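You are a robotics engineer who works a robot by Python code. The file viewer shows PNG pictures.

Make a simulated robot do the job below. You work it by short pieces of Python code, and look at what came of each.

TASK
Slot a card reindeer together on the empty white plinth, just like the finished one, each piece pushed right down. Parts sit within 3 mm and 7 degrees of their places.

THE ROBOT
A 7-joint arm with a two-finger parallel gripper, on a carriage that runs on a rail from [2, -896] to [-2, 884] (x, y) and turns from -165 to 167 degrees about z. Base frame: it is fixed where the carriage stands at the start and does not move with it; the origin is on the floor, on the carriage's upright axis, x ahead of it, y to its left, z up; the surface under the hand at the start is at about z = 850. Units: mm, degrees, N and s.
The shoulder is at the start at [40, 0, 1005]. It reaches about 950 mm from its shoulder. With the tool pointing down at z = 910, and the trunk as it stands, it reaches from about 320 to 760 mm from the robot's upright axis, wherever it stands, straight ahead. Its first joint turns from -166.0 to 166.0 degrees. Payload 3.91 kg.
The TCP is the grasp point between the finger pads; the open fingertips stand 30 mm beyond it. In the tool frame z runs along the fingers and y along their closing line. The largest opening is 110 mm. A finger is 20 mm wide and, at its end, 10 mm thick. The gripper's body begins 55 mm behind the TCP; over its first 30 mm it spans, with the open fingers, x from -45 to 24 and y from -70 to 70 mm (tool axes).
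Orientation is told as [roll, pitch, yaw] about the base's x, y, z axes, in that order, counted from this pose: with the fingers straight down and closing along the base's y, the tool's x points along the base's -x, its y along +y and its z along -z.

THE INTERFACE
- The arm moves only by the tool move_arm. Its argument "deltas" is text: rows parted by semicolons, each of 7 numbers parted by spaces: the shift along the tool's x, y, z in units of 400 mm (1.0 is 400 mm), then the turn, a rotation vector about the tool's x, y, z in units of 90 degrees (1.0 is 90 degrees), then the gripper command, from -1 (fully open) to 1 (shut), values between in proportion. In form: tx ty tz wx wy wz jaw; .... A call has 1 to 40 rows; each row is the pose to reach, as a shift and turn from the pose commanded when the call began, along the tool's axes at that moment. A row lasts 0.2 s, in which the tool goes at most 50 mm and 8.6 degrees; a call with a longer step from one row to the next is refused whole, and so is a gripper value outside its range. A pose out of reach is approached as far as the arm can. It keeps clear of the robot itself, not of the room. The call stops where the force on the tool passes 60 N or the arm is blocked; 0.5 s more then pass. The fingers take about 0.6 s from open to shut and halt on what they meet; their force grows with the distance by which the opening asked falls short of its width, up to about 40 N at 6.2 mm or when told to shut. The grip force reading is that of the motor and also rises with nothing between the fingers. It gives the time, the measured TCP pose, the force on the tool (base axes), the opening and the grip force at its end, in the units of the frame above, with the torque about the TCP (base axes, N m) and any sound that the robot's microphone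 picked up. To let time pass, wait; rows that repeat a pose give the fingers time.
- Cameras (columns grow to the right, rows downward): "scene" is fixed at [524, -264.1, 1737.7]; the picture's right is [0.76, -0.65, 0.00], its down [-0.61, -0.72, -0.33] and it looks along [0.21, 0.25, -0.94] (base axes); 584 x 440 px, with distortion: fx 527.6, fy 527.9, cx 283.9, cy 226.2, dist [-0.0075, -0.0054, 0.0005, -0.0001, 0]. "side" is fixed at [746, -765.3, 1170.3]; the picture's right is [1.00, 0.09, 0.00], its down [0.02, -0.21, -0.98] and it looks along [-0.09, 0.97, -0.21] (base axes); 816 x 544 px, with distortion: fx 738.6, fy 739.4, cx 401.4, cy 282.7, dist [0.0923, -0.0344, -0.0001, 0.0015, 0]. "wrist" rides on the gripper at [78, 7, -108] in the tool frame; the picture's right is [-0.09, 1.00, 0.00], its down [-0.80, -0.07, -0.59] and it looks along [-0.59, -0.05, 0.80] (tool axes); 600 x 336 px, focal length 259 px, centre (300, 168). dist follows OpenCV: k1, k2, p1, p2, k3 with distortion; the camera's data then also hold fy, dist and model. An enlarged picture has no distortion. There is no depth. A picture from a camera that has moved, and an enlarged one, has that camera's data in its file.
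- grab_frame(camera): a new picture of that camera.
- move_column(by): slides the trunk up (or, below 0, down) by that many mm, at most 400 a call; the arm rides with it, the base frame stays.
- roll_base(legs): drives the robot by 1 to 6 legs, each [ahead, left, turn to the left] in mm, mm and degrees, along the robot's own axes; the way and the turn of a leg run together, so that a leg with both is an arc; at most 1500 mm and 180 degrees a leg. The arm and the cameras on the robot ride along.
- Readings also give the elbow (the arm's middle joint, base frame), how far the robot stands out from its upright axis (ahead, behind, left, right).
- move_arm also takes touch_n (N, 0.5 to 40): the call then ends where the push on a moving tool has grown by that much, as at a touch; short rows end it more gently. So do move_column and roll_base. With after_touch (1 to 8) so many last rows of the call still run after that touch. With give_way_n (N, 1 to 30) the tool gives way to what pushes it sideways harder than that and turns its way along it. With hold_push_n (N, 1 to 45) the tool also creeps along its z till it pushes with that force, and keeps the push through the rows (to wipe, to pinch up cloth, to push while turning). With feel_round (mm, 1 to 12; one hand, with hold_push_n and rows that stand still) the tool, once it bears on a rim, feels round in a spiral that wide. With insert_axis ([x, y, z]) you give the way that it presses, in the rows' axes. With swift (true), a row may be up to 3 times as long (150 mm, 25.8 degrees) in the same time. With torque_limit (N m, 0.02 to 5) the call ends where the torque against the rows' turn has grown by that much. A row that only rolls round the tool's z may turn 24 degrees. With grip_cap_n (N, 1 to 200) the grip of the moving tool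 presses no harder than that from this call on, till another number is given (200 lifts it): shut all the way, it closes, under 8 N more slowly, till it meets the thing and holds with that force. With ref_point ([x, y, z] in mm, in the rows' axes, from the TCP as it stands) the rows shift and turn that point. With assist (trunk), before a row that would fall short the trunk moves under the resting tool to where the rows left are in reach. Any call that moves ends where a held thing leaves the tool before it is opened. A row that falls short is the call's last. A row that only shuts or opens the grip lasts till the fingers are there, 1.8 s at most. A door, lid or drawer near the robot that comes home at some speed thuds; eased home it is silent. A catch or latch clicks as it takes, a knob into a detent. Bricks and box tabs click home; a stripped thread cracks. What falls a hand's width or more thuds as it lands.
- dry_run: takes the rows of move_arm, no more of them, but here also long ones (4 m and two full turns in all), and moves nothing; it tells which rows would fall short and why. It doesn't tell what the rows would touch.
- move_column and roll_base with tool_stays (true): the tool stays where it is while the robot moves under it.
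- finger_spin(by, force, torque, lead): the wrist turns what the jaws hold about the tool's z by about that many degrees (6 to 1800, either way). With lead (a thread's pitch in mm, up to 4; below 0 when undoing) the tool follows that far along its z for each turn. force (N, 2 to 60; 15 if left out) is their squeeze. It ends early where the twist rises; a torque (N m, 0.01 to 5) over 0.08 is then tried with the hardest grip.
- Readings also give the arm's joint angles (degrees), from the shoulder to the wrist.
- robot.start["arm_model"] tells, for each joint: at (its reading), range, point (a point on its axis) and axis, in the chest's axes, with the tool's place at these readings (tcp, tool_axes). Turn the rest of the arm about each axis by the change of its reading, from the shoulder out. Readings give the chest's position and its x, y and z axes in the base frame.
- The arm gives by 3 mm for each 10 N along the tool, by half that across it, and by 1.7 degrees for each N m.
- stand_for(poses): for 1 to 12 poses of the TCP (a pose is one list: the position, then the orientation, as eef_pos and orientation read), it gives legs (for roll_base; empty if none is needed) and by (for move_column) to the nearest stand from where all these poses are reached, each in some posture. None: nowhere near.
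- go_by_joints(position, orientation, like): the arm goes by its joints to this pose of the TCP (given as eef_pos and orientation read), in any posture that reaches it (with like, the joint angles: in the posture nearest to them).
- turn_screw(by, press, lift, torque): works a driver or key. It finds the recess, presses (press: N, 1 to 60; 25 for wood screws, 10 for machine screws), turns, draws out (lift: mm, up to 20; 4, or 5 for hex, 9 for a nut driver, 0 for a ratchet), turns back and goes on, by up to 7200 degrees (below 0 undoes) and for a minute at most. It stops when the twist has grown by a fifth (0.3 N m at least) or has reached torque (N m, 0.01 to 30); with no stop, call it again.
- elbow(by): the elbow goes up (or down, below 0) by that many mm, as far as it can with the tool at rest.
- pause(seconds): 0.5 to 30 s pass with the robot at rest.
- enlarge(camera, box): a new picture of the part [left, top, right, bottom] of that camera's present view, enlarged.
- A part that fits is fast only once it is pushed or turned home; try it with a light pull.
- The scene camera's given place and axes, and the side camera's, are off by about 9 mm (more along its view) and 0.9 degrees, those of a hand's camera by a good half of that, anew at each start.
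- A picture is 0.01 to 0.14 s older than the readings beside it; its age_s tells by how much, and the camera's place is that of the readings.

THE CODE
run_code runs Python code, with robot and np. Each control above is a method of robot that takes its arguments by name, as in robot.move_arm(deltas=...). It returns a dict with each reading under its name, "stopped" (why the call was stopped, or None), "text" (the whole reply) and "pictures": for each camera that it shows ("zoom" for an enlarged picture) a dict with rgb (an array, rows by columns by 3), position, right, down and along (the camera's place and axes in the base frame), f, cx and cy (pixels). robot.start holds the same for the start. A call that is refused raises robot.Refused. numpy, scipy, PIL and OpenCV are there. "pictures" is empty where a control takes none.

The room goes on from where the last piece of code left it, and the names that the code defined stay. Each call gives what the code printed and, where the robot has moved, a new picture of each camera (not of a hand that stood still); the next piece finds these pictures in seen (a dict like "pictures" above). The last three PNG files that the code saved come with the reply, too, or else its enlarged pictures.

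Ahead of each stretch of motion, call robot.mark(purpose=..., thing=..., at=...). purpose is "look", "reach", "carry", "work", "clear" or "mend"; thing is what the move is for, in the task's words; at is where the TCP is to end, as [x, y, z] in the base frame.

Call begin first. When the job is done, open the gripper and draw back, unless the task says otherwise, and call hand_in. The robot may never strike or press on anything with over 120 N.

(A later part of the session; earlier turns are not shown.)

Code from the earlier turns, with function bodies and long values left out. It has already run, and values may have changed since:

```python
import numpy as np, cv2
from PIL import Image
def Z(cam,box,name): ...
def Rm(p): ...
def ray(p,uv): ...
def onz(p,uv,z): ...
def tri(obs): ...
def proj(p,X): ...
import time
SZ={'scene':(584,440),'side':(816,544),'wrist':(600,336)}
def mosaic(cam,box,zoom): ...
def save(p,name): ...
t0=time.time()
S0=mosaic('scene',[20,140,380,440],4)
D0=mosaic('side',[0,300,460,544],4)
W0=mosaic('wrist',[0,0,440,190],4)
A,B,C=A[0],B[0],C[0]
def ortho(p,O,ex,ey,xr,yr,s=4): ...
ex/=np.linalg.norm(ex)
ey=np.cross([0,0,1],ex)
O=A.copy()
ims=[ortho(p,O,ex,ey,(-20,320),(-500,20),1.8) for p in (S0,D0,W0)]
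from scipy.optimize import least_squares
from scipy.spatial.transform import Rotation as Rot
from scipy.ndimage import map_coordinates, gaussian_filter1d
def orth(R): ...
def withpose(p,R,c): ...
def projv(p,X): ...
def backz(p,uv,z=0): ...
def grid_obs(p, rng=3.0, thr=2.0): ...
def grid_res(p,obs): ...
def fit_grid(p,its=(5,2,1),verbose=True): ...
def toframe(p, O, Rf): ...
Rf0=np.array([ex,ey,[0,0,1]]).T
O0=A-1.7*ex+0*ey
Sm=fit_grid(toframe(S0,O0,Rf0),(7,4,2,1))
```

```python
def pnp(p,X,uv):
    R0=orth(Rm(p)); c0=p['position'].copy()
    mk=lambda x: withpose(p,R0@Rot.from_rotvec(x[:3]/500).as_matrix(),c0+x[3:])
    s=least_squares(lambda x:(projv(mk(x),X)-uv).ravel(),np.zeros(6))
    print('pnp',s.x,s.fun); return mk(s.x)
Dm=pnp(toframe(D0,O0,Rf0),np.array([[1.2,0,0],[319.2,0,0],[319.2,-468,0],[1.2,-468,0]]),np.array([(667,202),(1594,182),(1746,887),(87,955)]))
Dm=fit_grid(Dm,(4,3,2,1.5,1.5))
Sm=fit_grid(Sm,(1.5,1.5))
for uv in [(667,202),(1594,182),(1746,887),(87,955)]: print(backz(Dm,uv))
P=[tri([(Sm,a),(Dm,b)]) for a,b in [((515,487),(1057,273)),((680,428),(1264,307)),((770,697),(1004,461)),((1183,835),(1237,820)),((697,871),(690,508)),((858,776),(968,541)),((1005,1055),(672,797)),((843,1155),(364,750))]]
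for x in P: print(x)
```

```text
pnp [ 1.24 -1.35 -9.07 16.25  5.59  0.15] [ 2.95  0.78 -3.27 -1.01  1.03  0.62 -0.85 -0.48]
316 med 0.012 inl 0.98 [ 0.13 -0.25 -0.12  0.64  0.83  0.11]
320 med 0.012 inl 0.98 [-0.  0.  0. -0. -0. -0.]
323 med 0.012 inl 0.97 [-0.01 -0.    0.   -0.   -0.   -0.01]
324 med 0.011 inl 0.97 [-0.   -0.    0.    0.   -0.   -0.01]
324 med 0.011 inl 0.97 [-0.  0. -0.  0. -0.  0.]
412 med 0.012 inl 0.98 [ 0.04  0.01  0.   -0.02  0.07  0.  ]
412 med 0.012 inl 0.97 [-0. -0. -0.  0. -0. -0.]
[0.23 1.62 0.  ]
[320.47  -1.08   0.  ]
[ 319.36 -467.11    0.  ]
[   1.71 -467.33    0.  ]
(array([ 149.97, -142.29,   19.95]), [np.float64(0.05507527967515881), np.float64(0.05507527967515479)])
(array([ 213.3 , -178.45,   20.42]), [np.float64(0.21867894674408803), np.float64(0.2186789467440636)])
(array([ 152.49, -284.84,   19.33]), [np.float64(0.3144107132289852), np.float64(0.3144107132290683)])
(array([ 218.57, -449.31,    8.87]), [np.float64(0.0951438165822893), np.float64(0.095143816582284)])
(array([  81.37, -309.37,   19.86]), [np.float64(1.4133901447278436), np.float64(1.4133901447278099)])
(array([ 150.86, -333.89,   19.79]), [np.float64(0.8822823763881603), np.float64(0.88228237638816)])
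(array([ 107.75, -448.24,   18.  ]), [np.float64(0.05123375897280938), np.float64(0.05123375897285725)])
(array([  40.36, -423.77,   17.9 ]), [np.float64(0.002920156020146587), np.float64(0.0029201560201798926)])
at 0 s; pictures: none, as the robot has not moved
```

```python
Xw=np.array([P[0][0],P[1][0],P[2][0],P[3][0],P[5][0],P[7][0]])
Wm=pnp(toframe(W0,O0,Rf0),Xw,np.array([(1204,197),(1158,383),(850,301),(597,543),(731,326),(336,83)]))
Wm=fit_grid(Wm,(4,3,2,1.5,1.5))
for nm,p,p0 in [('scene',Sm,S0),('side',Dm,D0),('wrist',Wm,W0)]:
    R=orth(Rm(p0)).T@Rm(p); O_=p0['position']-R@p['position']
    print(nm,p['position'],'mat origin by given pose',O_,np.degrees(Rot.from_matrix(R).as_rotvec()),'plinth',O_+R@np.array([150,-210,20]))
def like(p,ref): return withpose(p,Rm(ref),ref['position'])
G1=mosaic('side',[185,0,285,140],6); G2=mosaic('scene',[40,190,135,262],6); G3=mosaic('wrist',[60,90,560,260],3)
save(G1,'a.png');save(G2,'b.png');save(G3,'c.png')
```

```text
pnp [  6.78  -9.99  -2.4   20.     7.02 -10.86] [ 2.47 -5.11  1.67  1.1  -1.65  1.55 -6.32 -8.19  0.58  5.76  1.97  3.72]
205 med 0.015 inl 1.0 [ -6.56   7.94  -9.31 -10.62  -4.37   6.37]
239 med 0.014 inl 0.99 [-0.   -0.06 -0.    0.04  0.02  0.04]
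244 med 0.013 inl 0.98 [ 0.   -0.03 -0.    0.02  0.01  0.02]
245 med 0.012 inl 0.97 [-0.   -0.02 -0.    0.02  0.01  0.02]
245 med 0.012 inl 0.97 [ 0.  0.  0. -0.  0. -0.]
scene [ 114.66 -466.01  883.5 ] mat origin by given pose [330.54 177.79 855.54] [ 0.18 -0.04  9.99] plinth [514.7   -3.06 875.03]
side [ 255.16 -993.22  311.54] mat origin by given pose [335.01 174.84 860.68] [ 0.17 -0.17  9.27] plinth [516.83  -8.31 880.58]
wrist [  66.54 -122.22  428.59] mat origin by given pose [327.9  173.72 863.23] [ 0.06 -0.23  8.98] plinth [508.76 -10.32 883.7 ]
at 0 s; pictures: a.png, b.png, c.png
```

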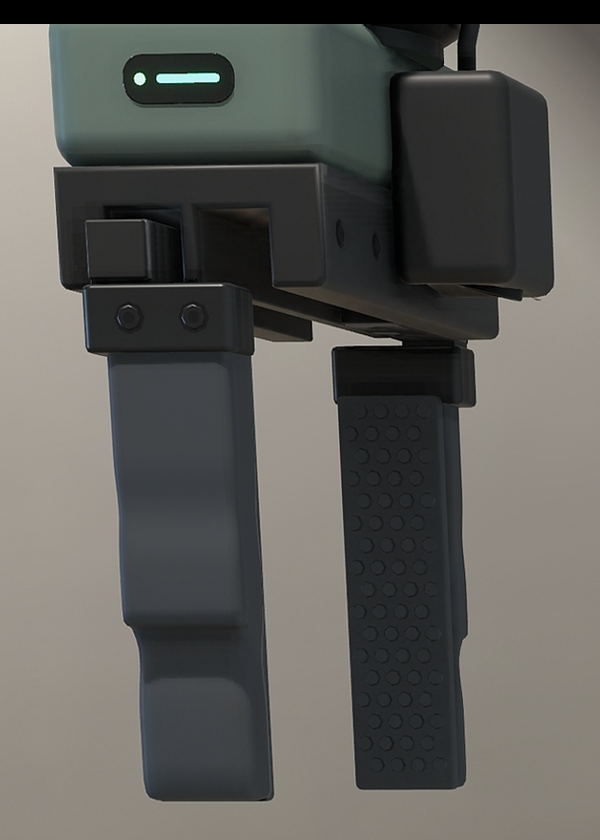

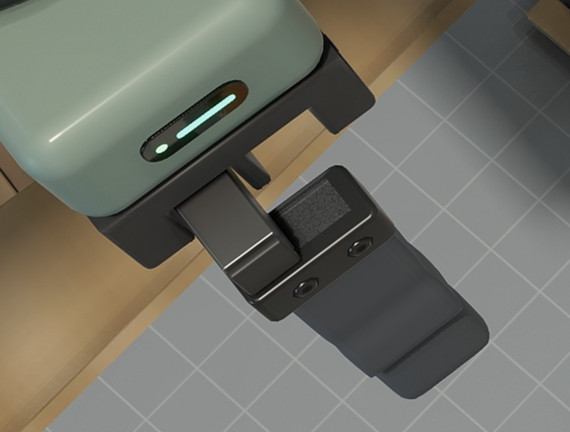

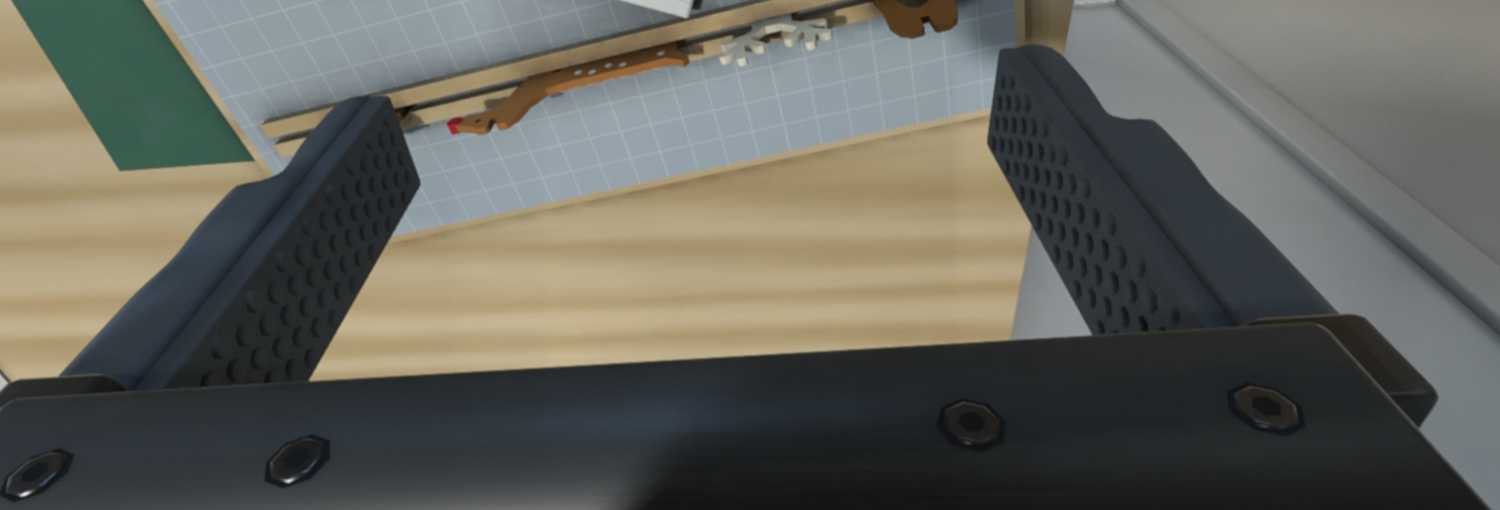

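```python
G1m,G2m,G3m=like(G1,Dm),like(G2,Sm),like(G3,Wm)
f1=tri([(G1m,(357,789)),(G3m,(1000,48))]);f2=tri([(G1m,(453,789)),(G3m,(987.5,146))]);f3=tri([(G1m,(273.5,800.5)),(G3m,(421,184))])
print(f1,f2,f3,sep='\n')
f4=backz(G3m,(388,96.5),f3[0][2]);print(f4)
f1,f2,f3=f1[0],f2[0],f3[0]
print(np.linalg.norm(f1-f2),np.linalg.norm(f3-f2),np.linalg.norm(f3-f4),np.linalg.norm(f1-f4))
d=(f1+f2-f3-f4)/2;print('yaw',np.degrees(np.arctan2(d[0],d[1])),(f1+f2+f3+f4)/4)
print('bolts',tri([(G1m,(128,317)),(G2m,(306,289))]),tri([(G1m,(193,316)),(G2m,(360,247))]))
print('led',tri([(G1m,(139.5,78.5)),(G2m,(161,148.5))]))
```

```text
(array([132.56, -87.28, 296.95]), [np.float64(0.014447801044828049), np.float64(0.014447801044760875)])
(array([151.99, -90.48, 297.1 ]), [np.float64(0.29972743611562197), np.float64(0.2997274361155654)])
(array([ 133.65, -200.94,  296.92]), [np.float64(0.06317683592058194), np.float64(0.06317683592052842)])
[ 114.61 -197.95  296.92]
19.68667267956437 111.96706864720824 19.28110705678657 112.11175017346415
yaw 9.3202776793805 [ 133.2  -144.16  296.97]
bolts (array([ 115.91, -213.62,  375.91]), [np.float64(0.06715824898201266), np.float64(0.06715824898199318)]) (array([ 126.86, -215.25,  375.96]), [np.float64(0.10169221742824709), np.float64(0.10169221742820925)])
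led (array([ 117.4 , -198.75,  415.39]), [np.float64(0.054422770880866396), np.float64(0.054422770880945805)])
at 0 s; pictures: none, as the robot has not moved
```

```python
S6=like(mosaic('scene',[115,170,335,440],6),Sm); D6=like(mosaic('side',[70,300,350,530],6),Dm); W6=like(mosaic('wrist',[0,10,400,145],6),Wm)
def ortho_g(p,O,ex,ey,xr,yr,s,step=10,gain=1.0):
    im=np.clip(ortho(p,O,ex,ey,xr,yr,s).astype(np.float32)*gain,0,255).astype(np.uint8).copy()
    H,W=im.shape[:2]; ov=im.copy()
    for x in np.arange(np.ceil(xr[0]/step)*step,xr[1],step):
        u=int(round((x-xr[0])*s)); cv2.line(ov,(u,0),(u,H),(0,255,255),1); cv2.putText(im,'%d'%x,(u+2,12),0,0.4,(255,255,0),1);cv2.putText(ov,'%d'%x,(u+2,12),0,0.4,(255,255,0),1)
    for y in np.arange(np.ceil(yr[0]/step)*step,yr[1],step):
        v=int(round((yr[1]-y)*s)); cv2.line(ov,(0,v),(W,v),(0,255,255),1); cv2.putText(im,'%d'%y,(2,v-2),0,0.4,(255,255,0),1);cv2.putText(ov,'%d'%y,(2,v-2),0,0.4,(255,255,0),1)
    return cv2.addWeighted(im,.7,ov,.3,0)
def dirv(a): a=np.radians(a); return np.array([np.cos(a),np.sin(a),0])
UP=np.array([0,0,1.])
pc=(P[0][0]+P[2][0])/2; pc[2]=20; d=P[1][0]-P[2][0]; pa=np.degrees(np.arctan2(d[1],d[0])); print(pc,pa)
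ims=[ortho_g(p,pc,dirv(pa-90),dirv(pa),(-42,42),(-68,68),7) for p in (S6,D6,W6)]
save(np.hstack(ims),'a.png')
```

```text
[ 151.23 -213.56   20.  ] 60.246211441214726
at 0 s; pictures: a.png
```

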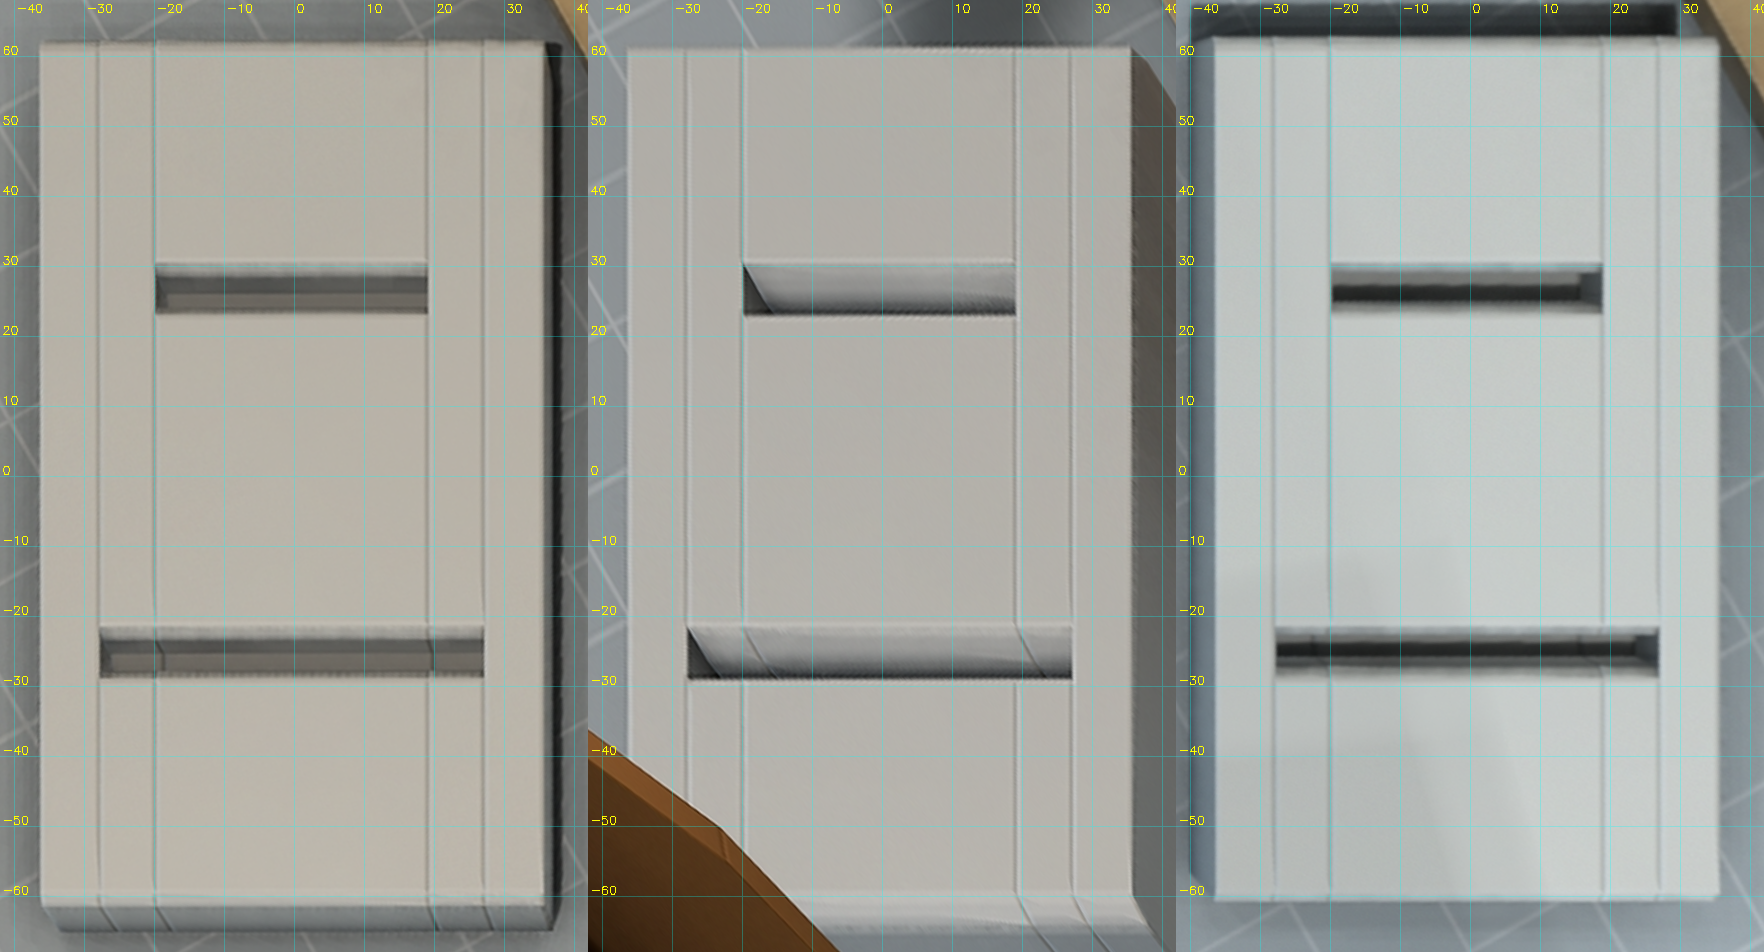

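```python
PL=pc+dirv(pa-90)*(-0.4)+dirv(pa)*0.87; PA=pa; print(PL)
mc=(P[5][0]+P[7][0])/2; mc[2]=20; d=P[6][0]-P[5][0]; ma=np.degrees(np.arctan2(d[1],d[0])); print(mc,ma)
ims=[ortho_g(p,mc,dirv(ma-90),dirv(ma),(-42,42),(-68,68),7) for p in (S6,D6,W6)]
save(np.hstack(ims),'a.png')
```

```text
[ 151.31 -212.61   20.  ]
[  95.61 -378.83   20.  ] -110.6561023845312
at 0 s; pictures: a.png
```

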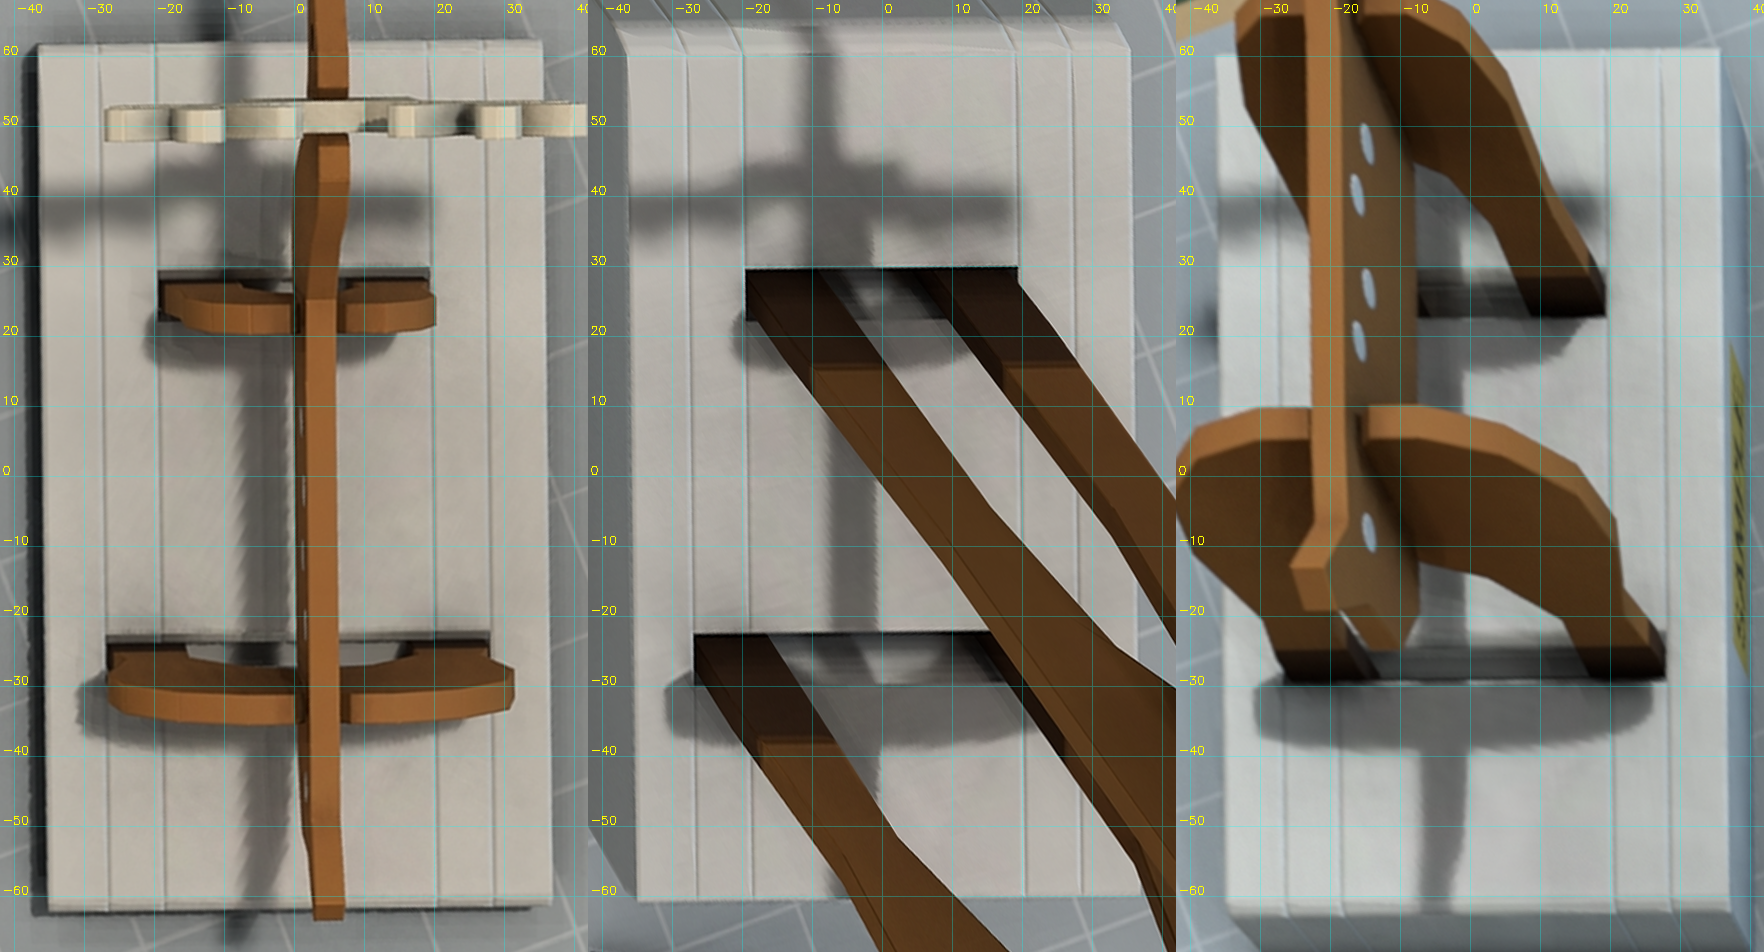

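```python
MA=ma+0.65; MC=mc+dirv(ma-90)*0.1; MC[2]=0
mx,my=dirv(MA-90),dirv(MA)
ims=[ortho_g(D6,MC+my*28,-mx,UP,(-40,40),(10,170),6,gain=1.5),ortho_g(D6,MC-my*24,-mx,UP,(-40,40),(10,170),6,gain=1.5),ortho_g(D6,MC+my*56,-mx,UP,(-40,40),(10,170),6,gain=1.3)]
save(np.hstack(ims),'a.png')
ims=[ortho_g(D6,MC-mx*2,-my,UP,(-90,70),(10,170),5.5,gain=1.5),ortho_g(W6,MC+mx*2,-my,UP,(-90,70),(10,170),5.5,gain=1.5)]
save(np.hstack(ims),'b.png')
ims=[ortho_g(p,[0,0,8.9],[0,1,0],[-1,0,0],(-455,-10),(-250,-210),4) for p in (S6,W6)]
save(np.vstack(ims),'c.png')
```

```text
at 0 s; pictures: a.png, b.png, c.png
```

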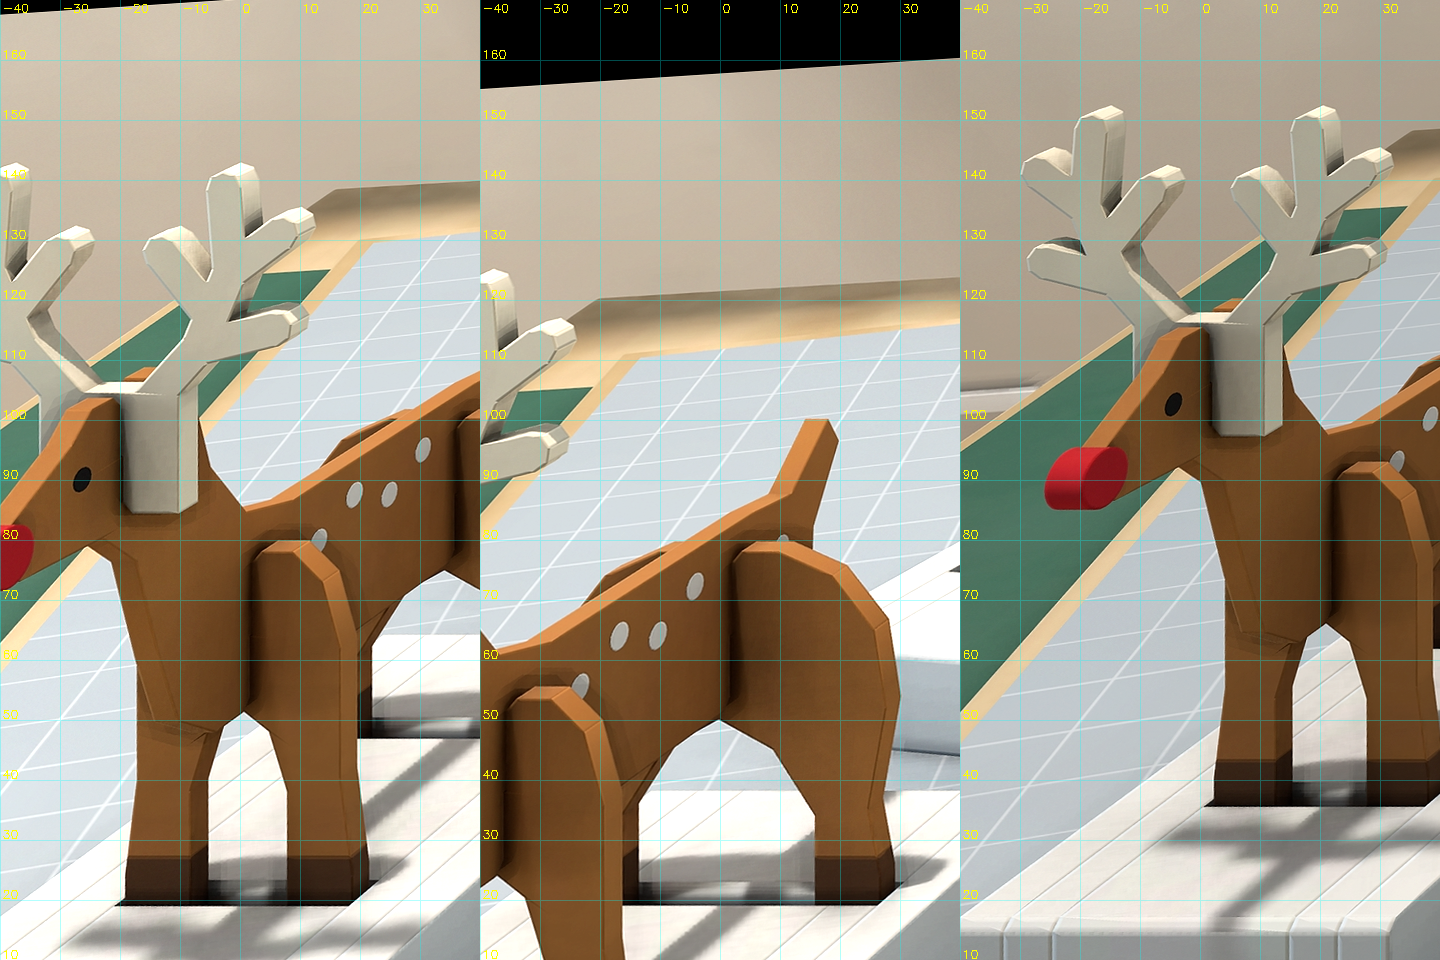

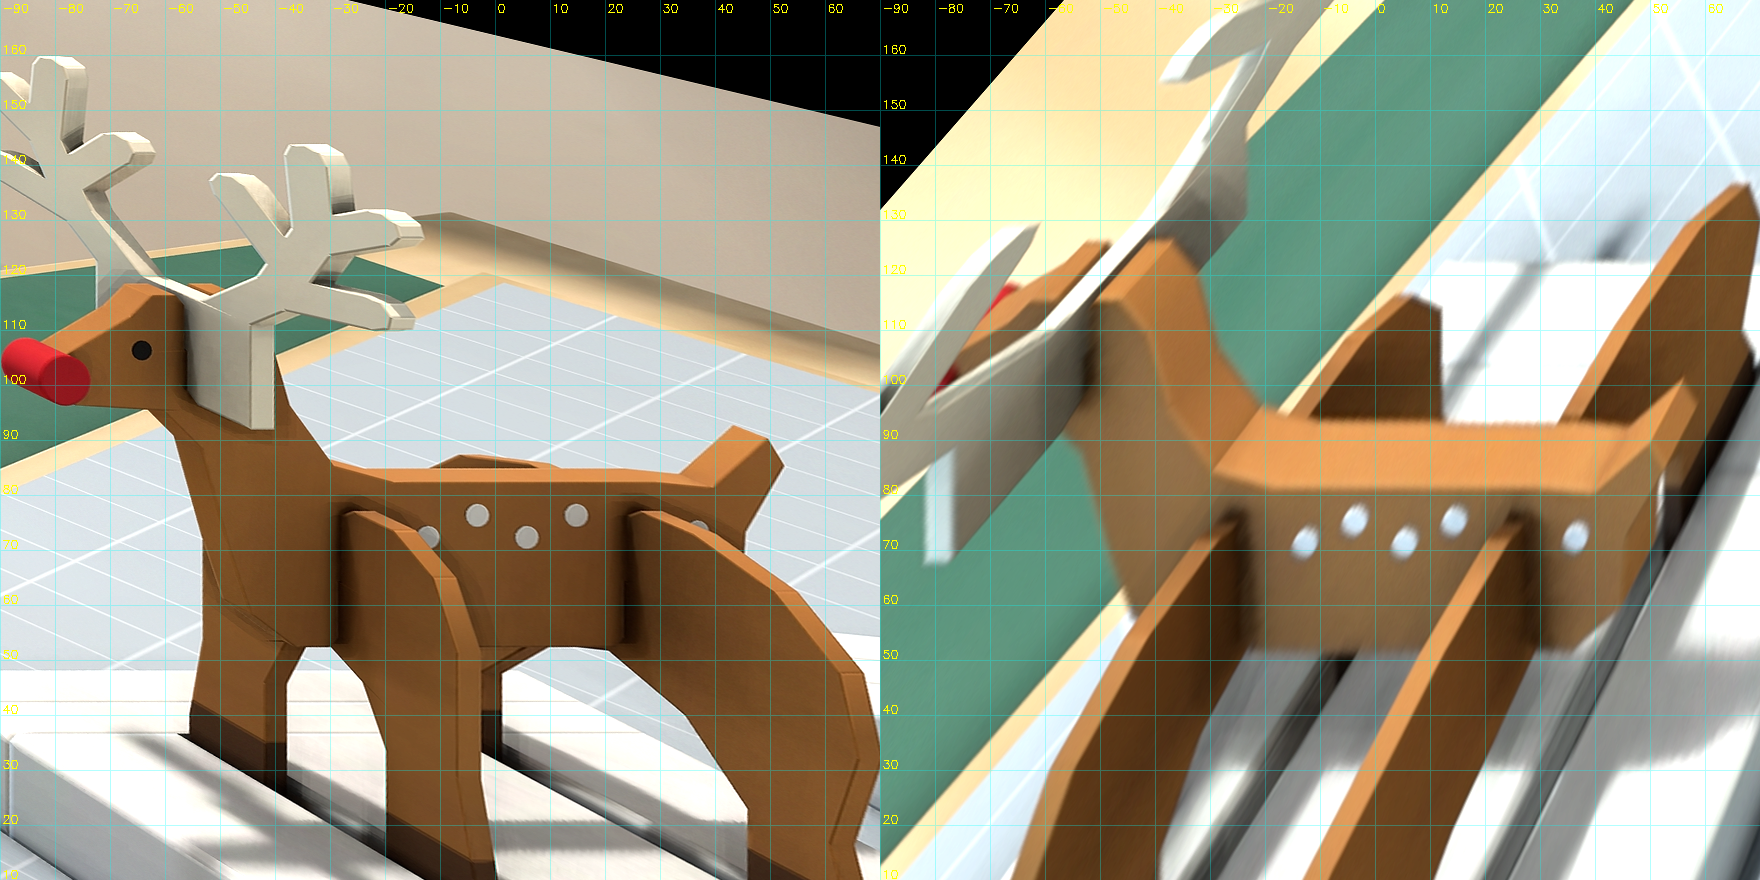

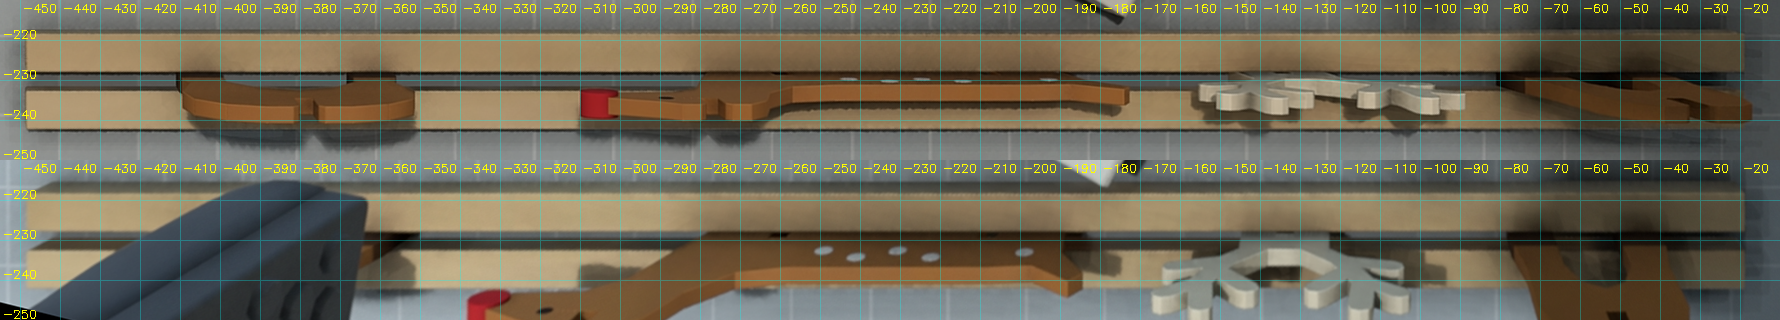

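```python
ims=[ortho_g(p,[228.3,0,0],[0,1,0],UP,(-430,-200),(-10,85),7.5,gain=1.4) for p in (S6,W6)]
save(np.vstack(ims),'a.png')
ims=[ortho_g(p,[228.3,0,0],[0,1,0],UP,(-250,-20),(-10,85),7.5,gain=1.4) for p in (S6,W6)]
save(np.vstack(ims),'b.png')
ims=[ortho_g(D6,[0,y,0],[1,0,0],UP,(215,245),(-10,85),10,step=5,gain=1.4) for y in (-385,-312,-280,-190,-137,-61)]
save(np.hstack(ims),'c.png')
```

```text
at 0 s; pictures: a.png, b.png, c.png
```

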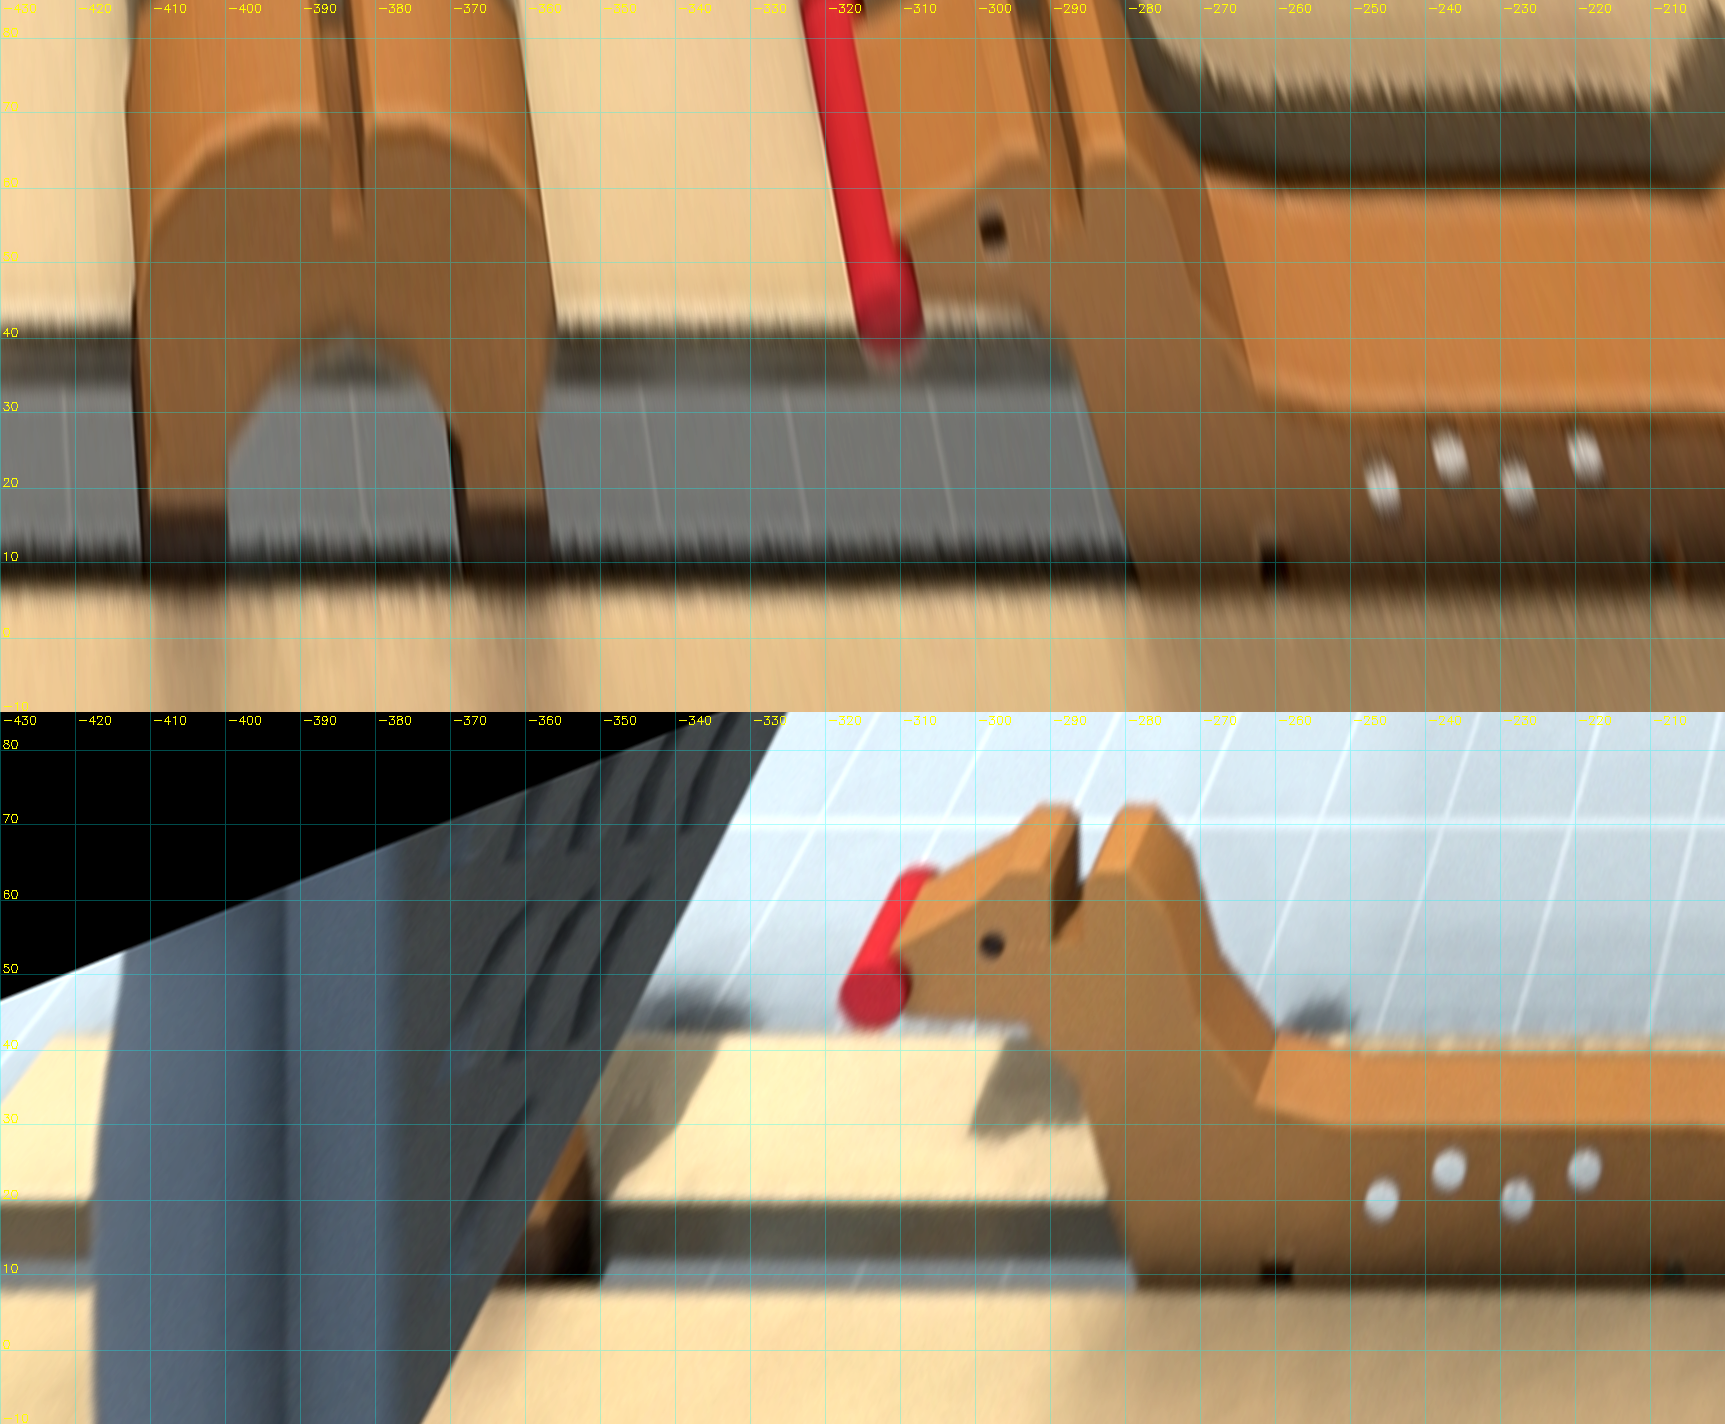

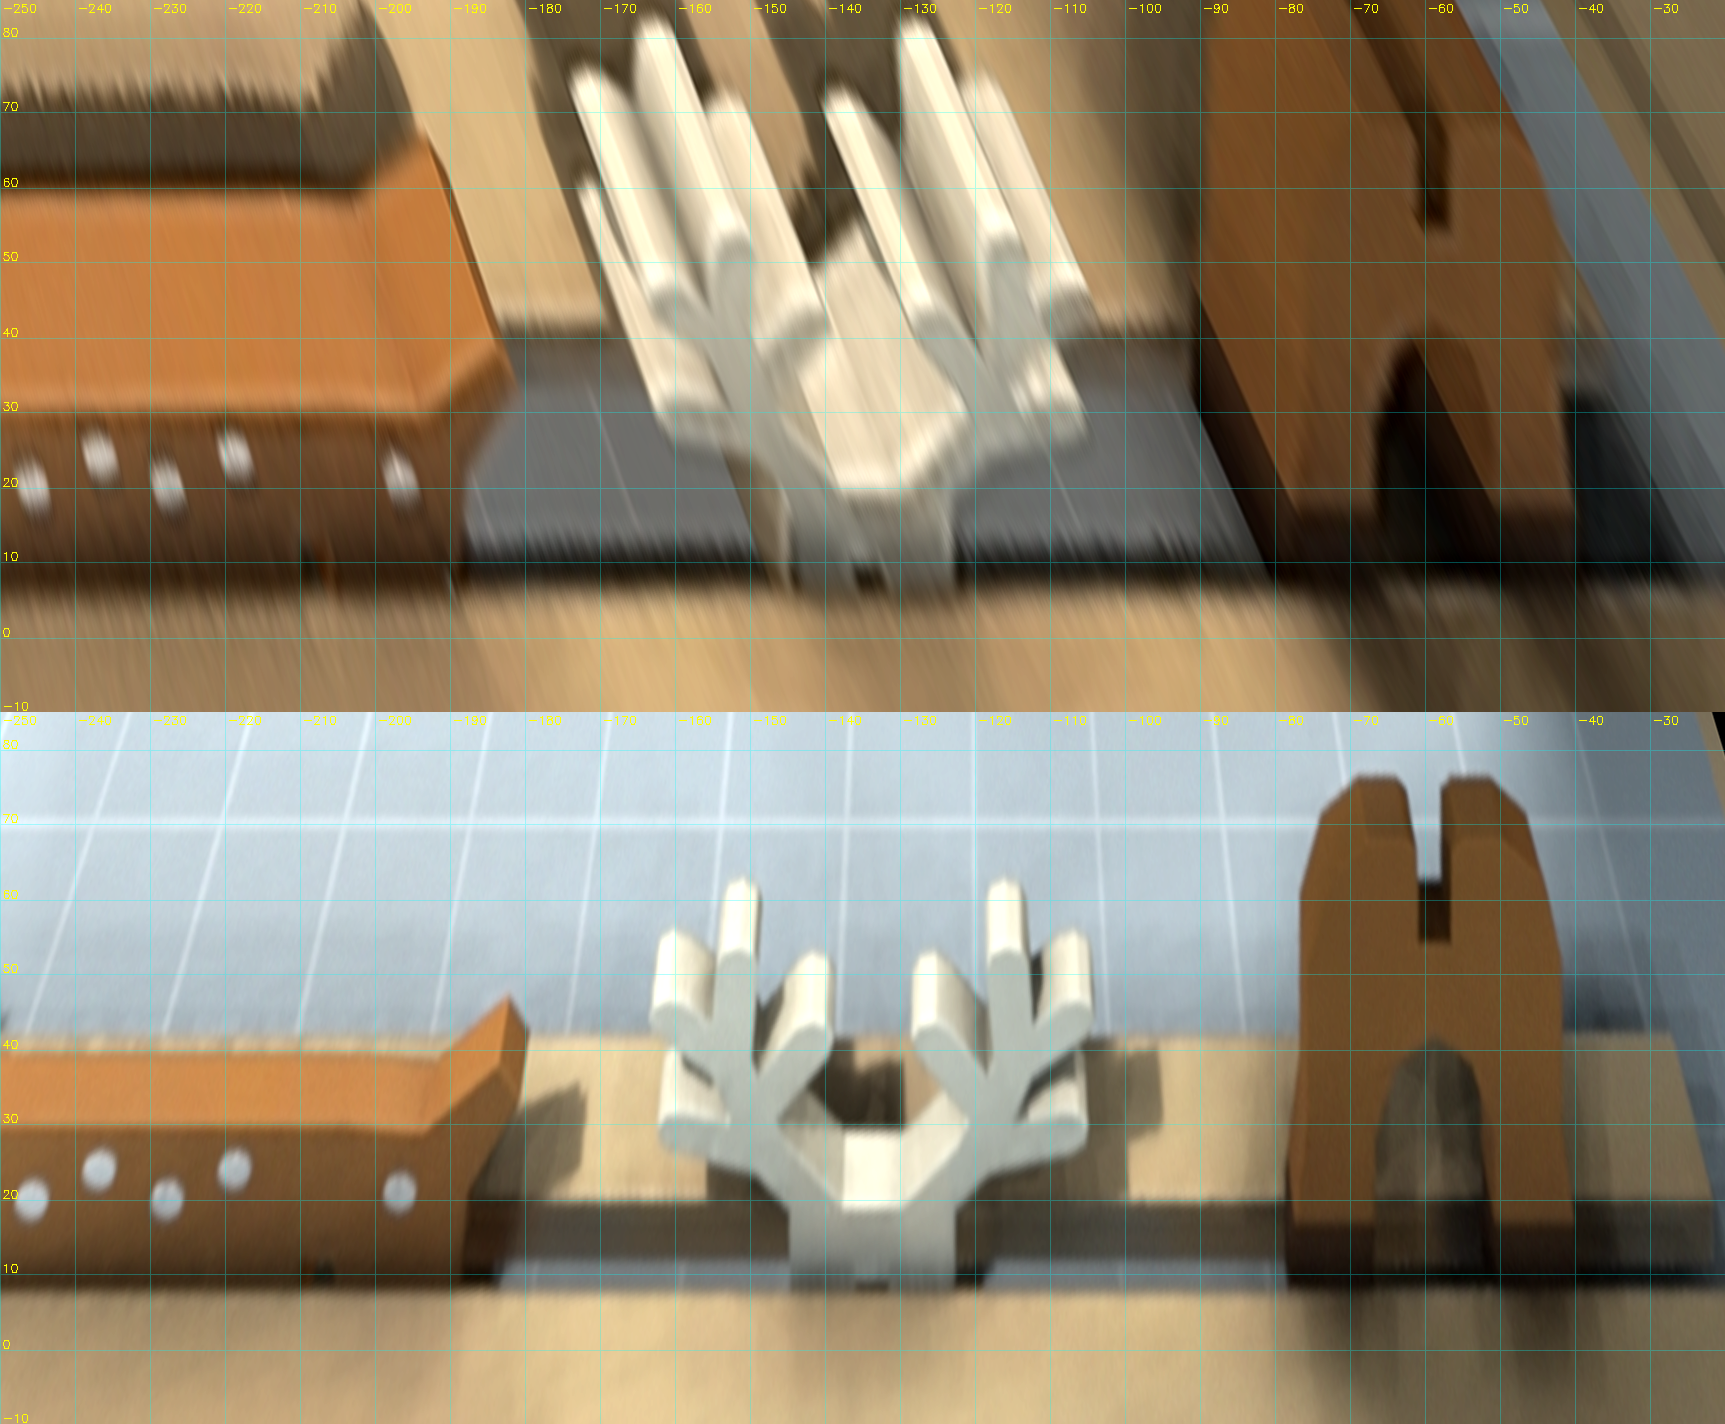

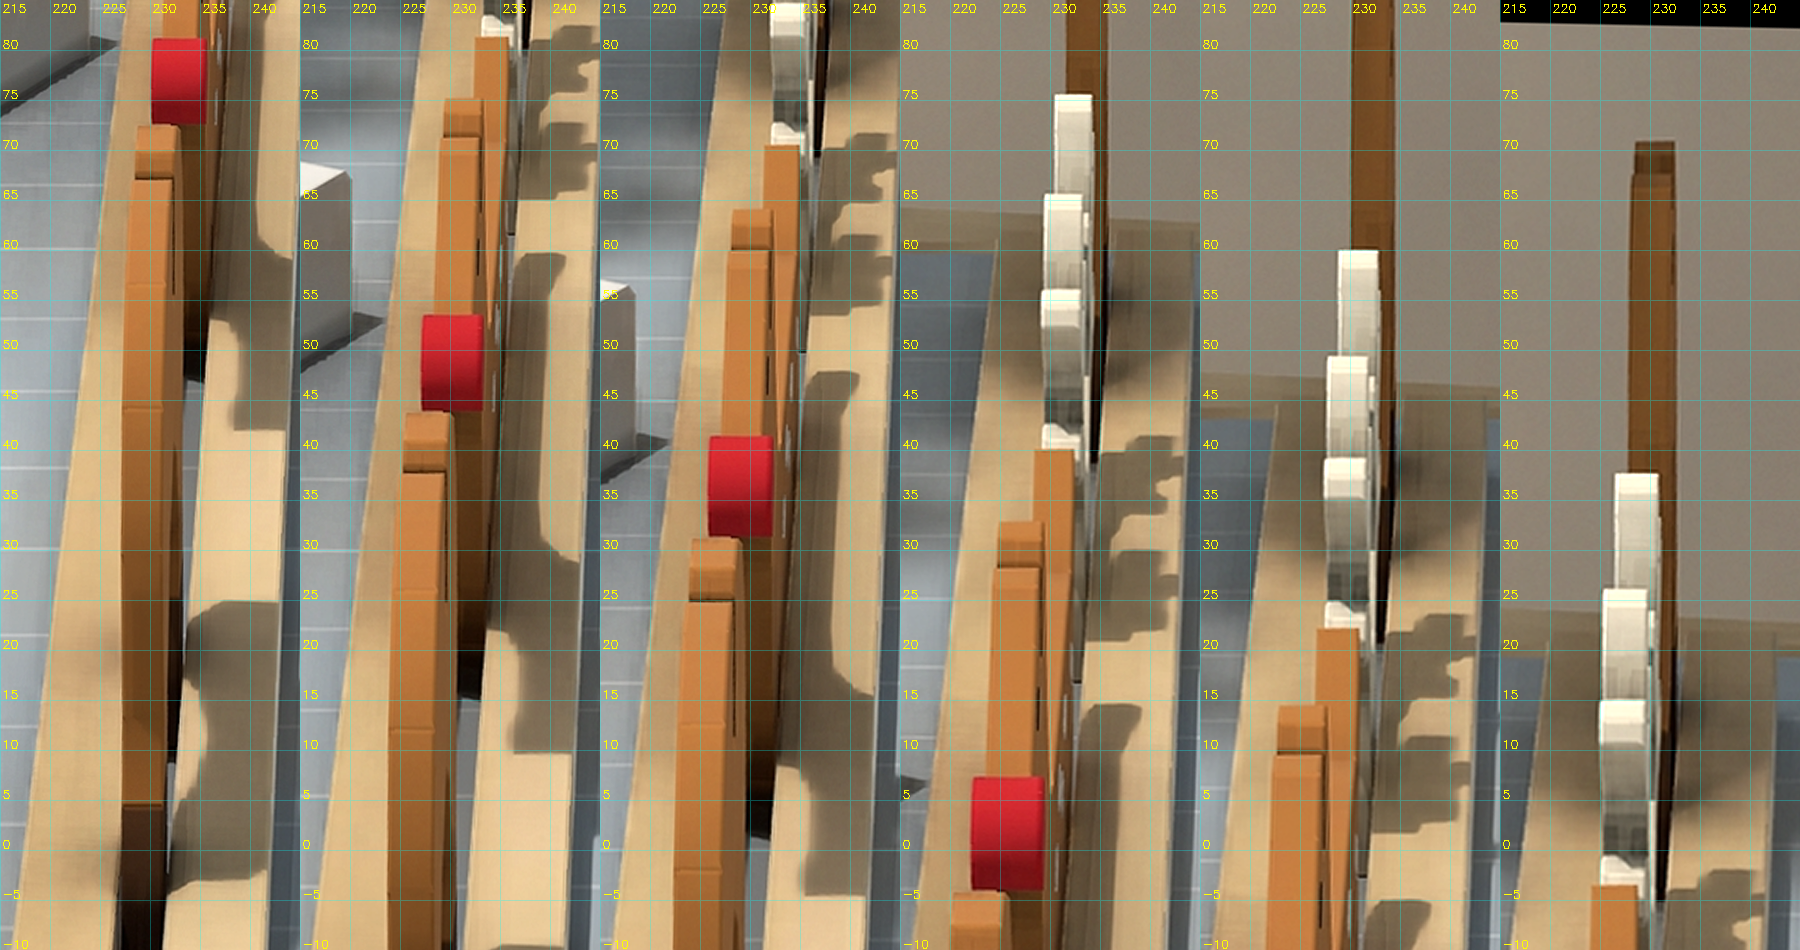

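```python
R0=np.diag([-1.,1,-1])
def Rtool(o): return Rot.from_euler('xyz',o,degrees=True).as_matrix()@R0
MY=9.32; MR=Rot.from_euler('z',MY,degrees=True).as_matrix()
MO=np.array([488.2,55.0,1154.4])-MR@np.array([133.2,-144.16,296.97])
m2b=lambda X: MO+MR@np.asarray(X,float)
b2m=lambda X: MR.T@(np.asarray(X,float)-MO)
cmd=dict(p=np.array(robot.start['eef_pos'],float),o=np.array([0,0,0.]),w=110.)
LOG=[]
def rows_for(poses):
    Rc=Rtool(cmd['o']); out=[]
    for p,o,w in poses:
        t=Rc.T@(np.asarray(p)-cmd['p'])/400; r=np.degrees(Rot.from_matrix(Rc.T@Rtool(o)).as_rotvec())/90
        out.append(' '.join('%.6f'%v for v in [*t,*r,np.clip(1-2*w/110,-1,1)]))
    return '; '.join(out)
def show(r):
    print({k:r[k] for k in ('stopped','time','eef_pos','orientation','contact_force','wrist_torque','opening','gripper_force')}, 'mat',b2m(r['eef_pos']))
def run(poses,**kw):
    global last
    r=robot.move_arm(deltas=rows_for(poses),**kw); last=r
    p,o,w=poses[-1]; cmd.update(p=np.array(p,float),o=np.array(o,float),w=w)
    if r['stopped']: print(r['text'])
    show(r); LOG.append((dict(cmd),{k:v for k,v in r.items() if k!='pictures'})); return r
def smooth_path(way,blend=25):
    # polyline with rounded corners -> dense points
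    way=[np.array(w,float) for w in way]; pts=[way[0]]
    for i in range(1,len(way)-1):
        a,b,c=way[i-1],way[i],way[i+1]; la,lc=np.linalg.norm(b-a),np.linalg.norm(c-b)
        bl=blend[i-1] if hasattr(blend,'__len__') else blend
        s=b+(a-b)/la*min(bl,la*(0.999 if i==1 else .5)); e=b+(c-b)/lc*min(bl,lc*(0.999 if i==len(way)-2 else .5))
        pts+=list(np.linspace(pts[-1],s,30)[1:])
        pts+=[(1-t)**2*s+2*t*(1-t)*b+t*t*e for t in np.linspace(0,1,40)[1:]]
    pts+=list(np.linspace(pts[-1],way[-1],30)[1:])
    pts=np.array(pts); L=np.r_[0,np.cumsum(np.linalg.norm(np.diff(pts,axis=0),axis=1))]
    return pts,L
def ease(t,a=0.3):
    t=np.clip(t,0,1); v=1/(1-a)
    return np.where(t<a,v*t*t/(2*a),np.where(t>1-a,1-v*(1-t)**2/(2*a),v*(t-a/2)))
def plan(way,o1,w1,blend=25,turn=(0,1),grip=(0,1),vmax=38,wmax=7.5,nmin=3):
    pts,L=smooth_path([cmd['p']]+list(way),blend); o0=cmd['o']; o1=np.array(o1,float)
    for n in range(nmin,41):
        t=np.arange(0,n+1)/n; s=ease(t)
        Pp=np.stack([np.interp(s*L[-1],L,pts[:,k]) for k in range(3)],1)
        tt=[np.interp(x,ease(np.linspace(0,1,200)),np.linspace(0,1,200)) for x in turn]
        u=ease((t-tt[0])/(tt[1]-tt[0]),0.2); Oo=o0+u[:,None]*(o1-o0)
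        g=np.clip((s-grip[0])/(grip[1]-grip[0]),0,1); Ww=cmd['w']+g*(w1-cmd['w'])
        if np.linalg.norm(np.diff(Pp,axis=0),axis=1).max()<=vmax and np.linalg.norm(np.diff(Oo,axis=0),axis=1).max()<=wmax: break
    return list(zip(Pp[1:],Oo[1:],Ww[1:]))
YR=MY-90
pre=m2b([230.3,-58.8,68+30+14])
ps=plan([pre+[0,0,70],pre],[0,0,YR],24,blend=60,turn=(0,.95),grip=(0.05,.8))
print(len(ps),pre); print(robot.dry_run(deltas=rows_for(ps))['text'])
robot.mark(purpose='reach',thing='front legs of the card reindeer',at=[float(v) for v in m2b([230.3,-58.8,62])])
r=run(ps); print(r['text'])
```

```text
16 [570.19 154.96 969.43]
every row is in reach
{'stopped': None, 'time': 3.7, 'eef_pos': [571.7, 155.7, 968.1], 'orientation': [-0.1, 0.1, -80.9], 'contact_force': [-1.1, -1.3, 0.3], 'wrist_torque': [0.02, 0.02, -0.02], 'opening': 24.0, 'gripper_force': 0.1} mat [231.91 -58.31 110.67]
time: 3.7
eef_pos: [571.7, 155.7, 968.1]
orientation: [-0.1, 0.1, -80.9]
contact_force: [-1.1, -1.3, 0.3]
wrist_torque: [0.02, 0.02, -0.02]
opening: 24.0
gripper_force: 0.1
joint angles: [-22.5, 29.9, -8.7, 89.5, 5.1, 61.0, 93.4]
elbow: [246.9, 80.3, 1315.9]
joints allow a turn about the tool's z of: [120.0, -310.0]
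trunk travel left (down, up): [-450.0, 140.0]
robot x, y, heading: [-1.3, -0.9, -0.0]
stands out: [630.0, 209.0, 1095.0, 1106.0]
chest position: [-0.3, -0.3, 1004.9]
chest axes: [[1.0, 0.0, 0.0], [0.0, 1.0, 0.0], [0.0, 0.0, 1.0]]
at 4 s; pictures: scene, wrist, side
```

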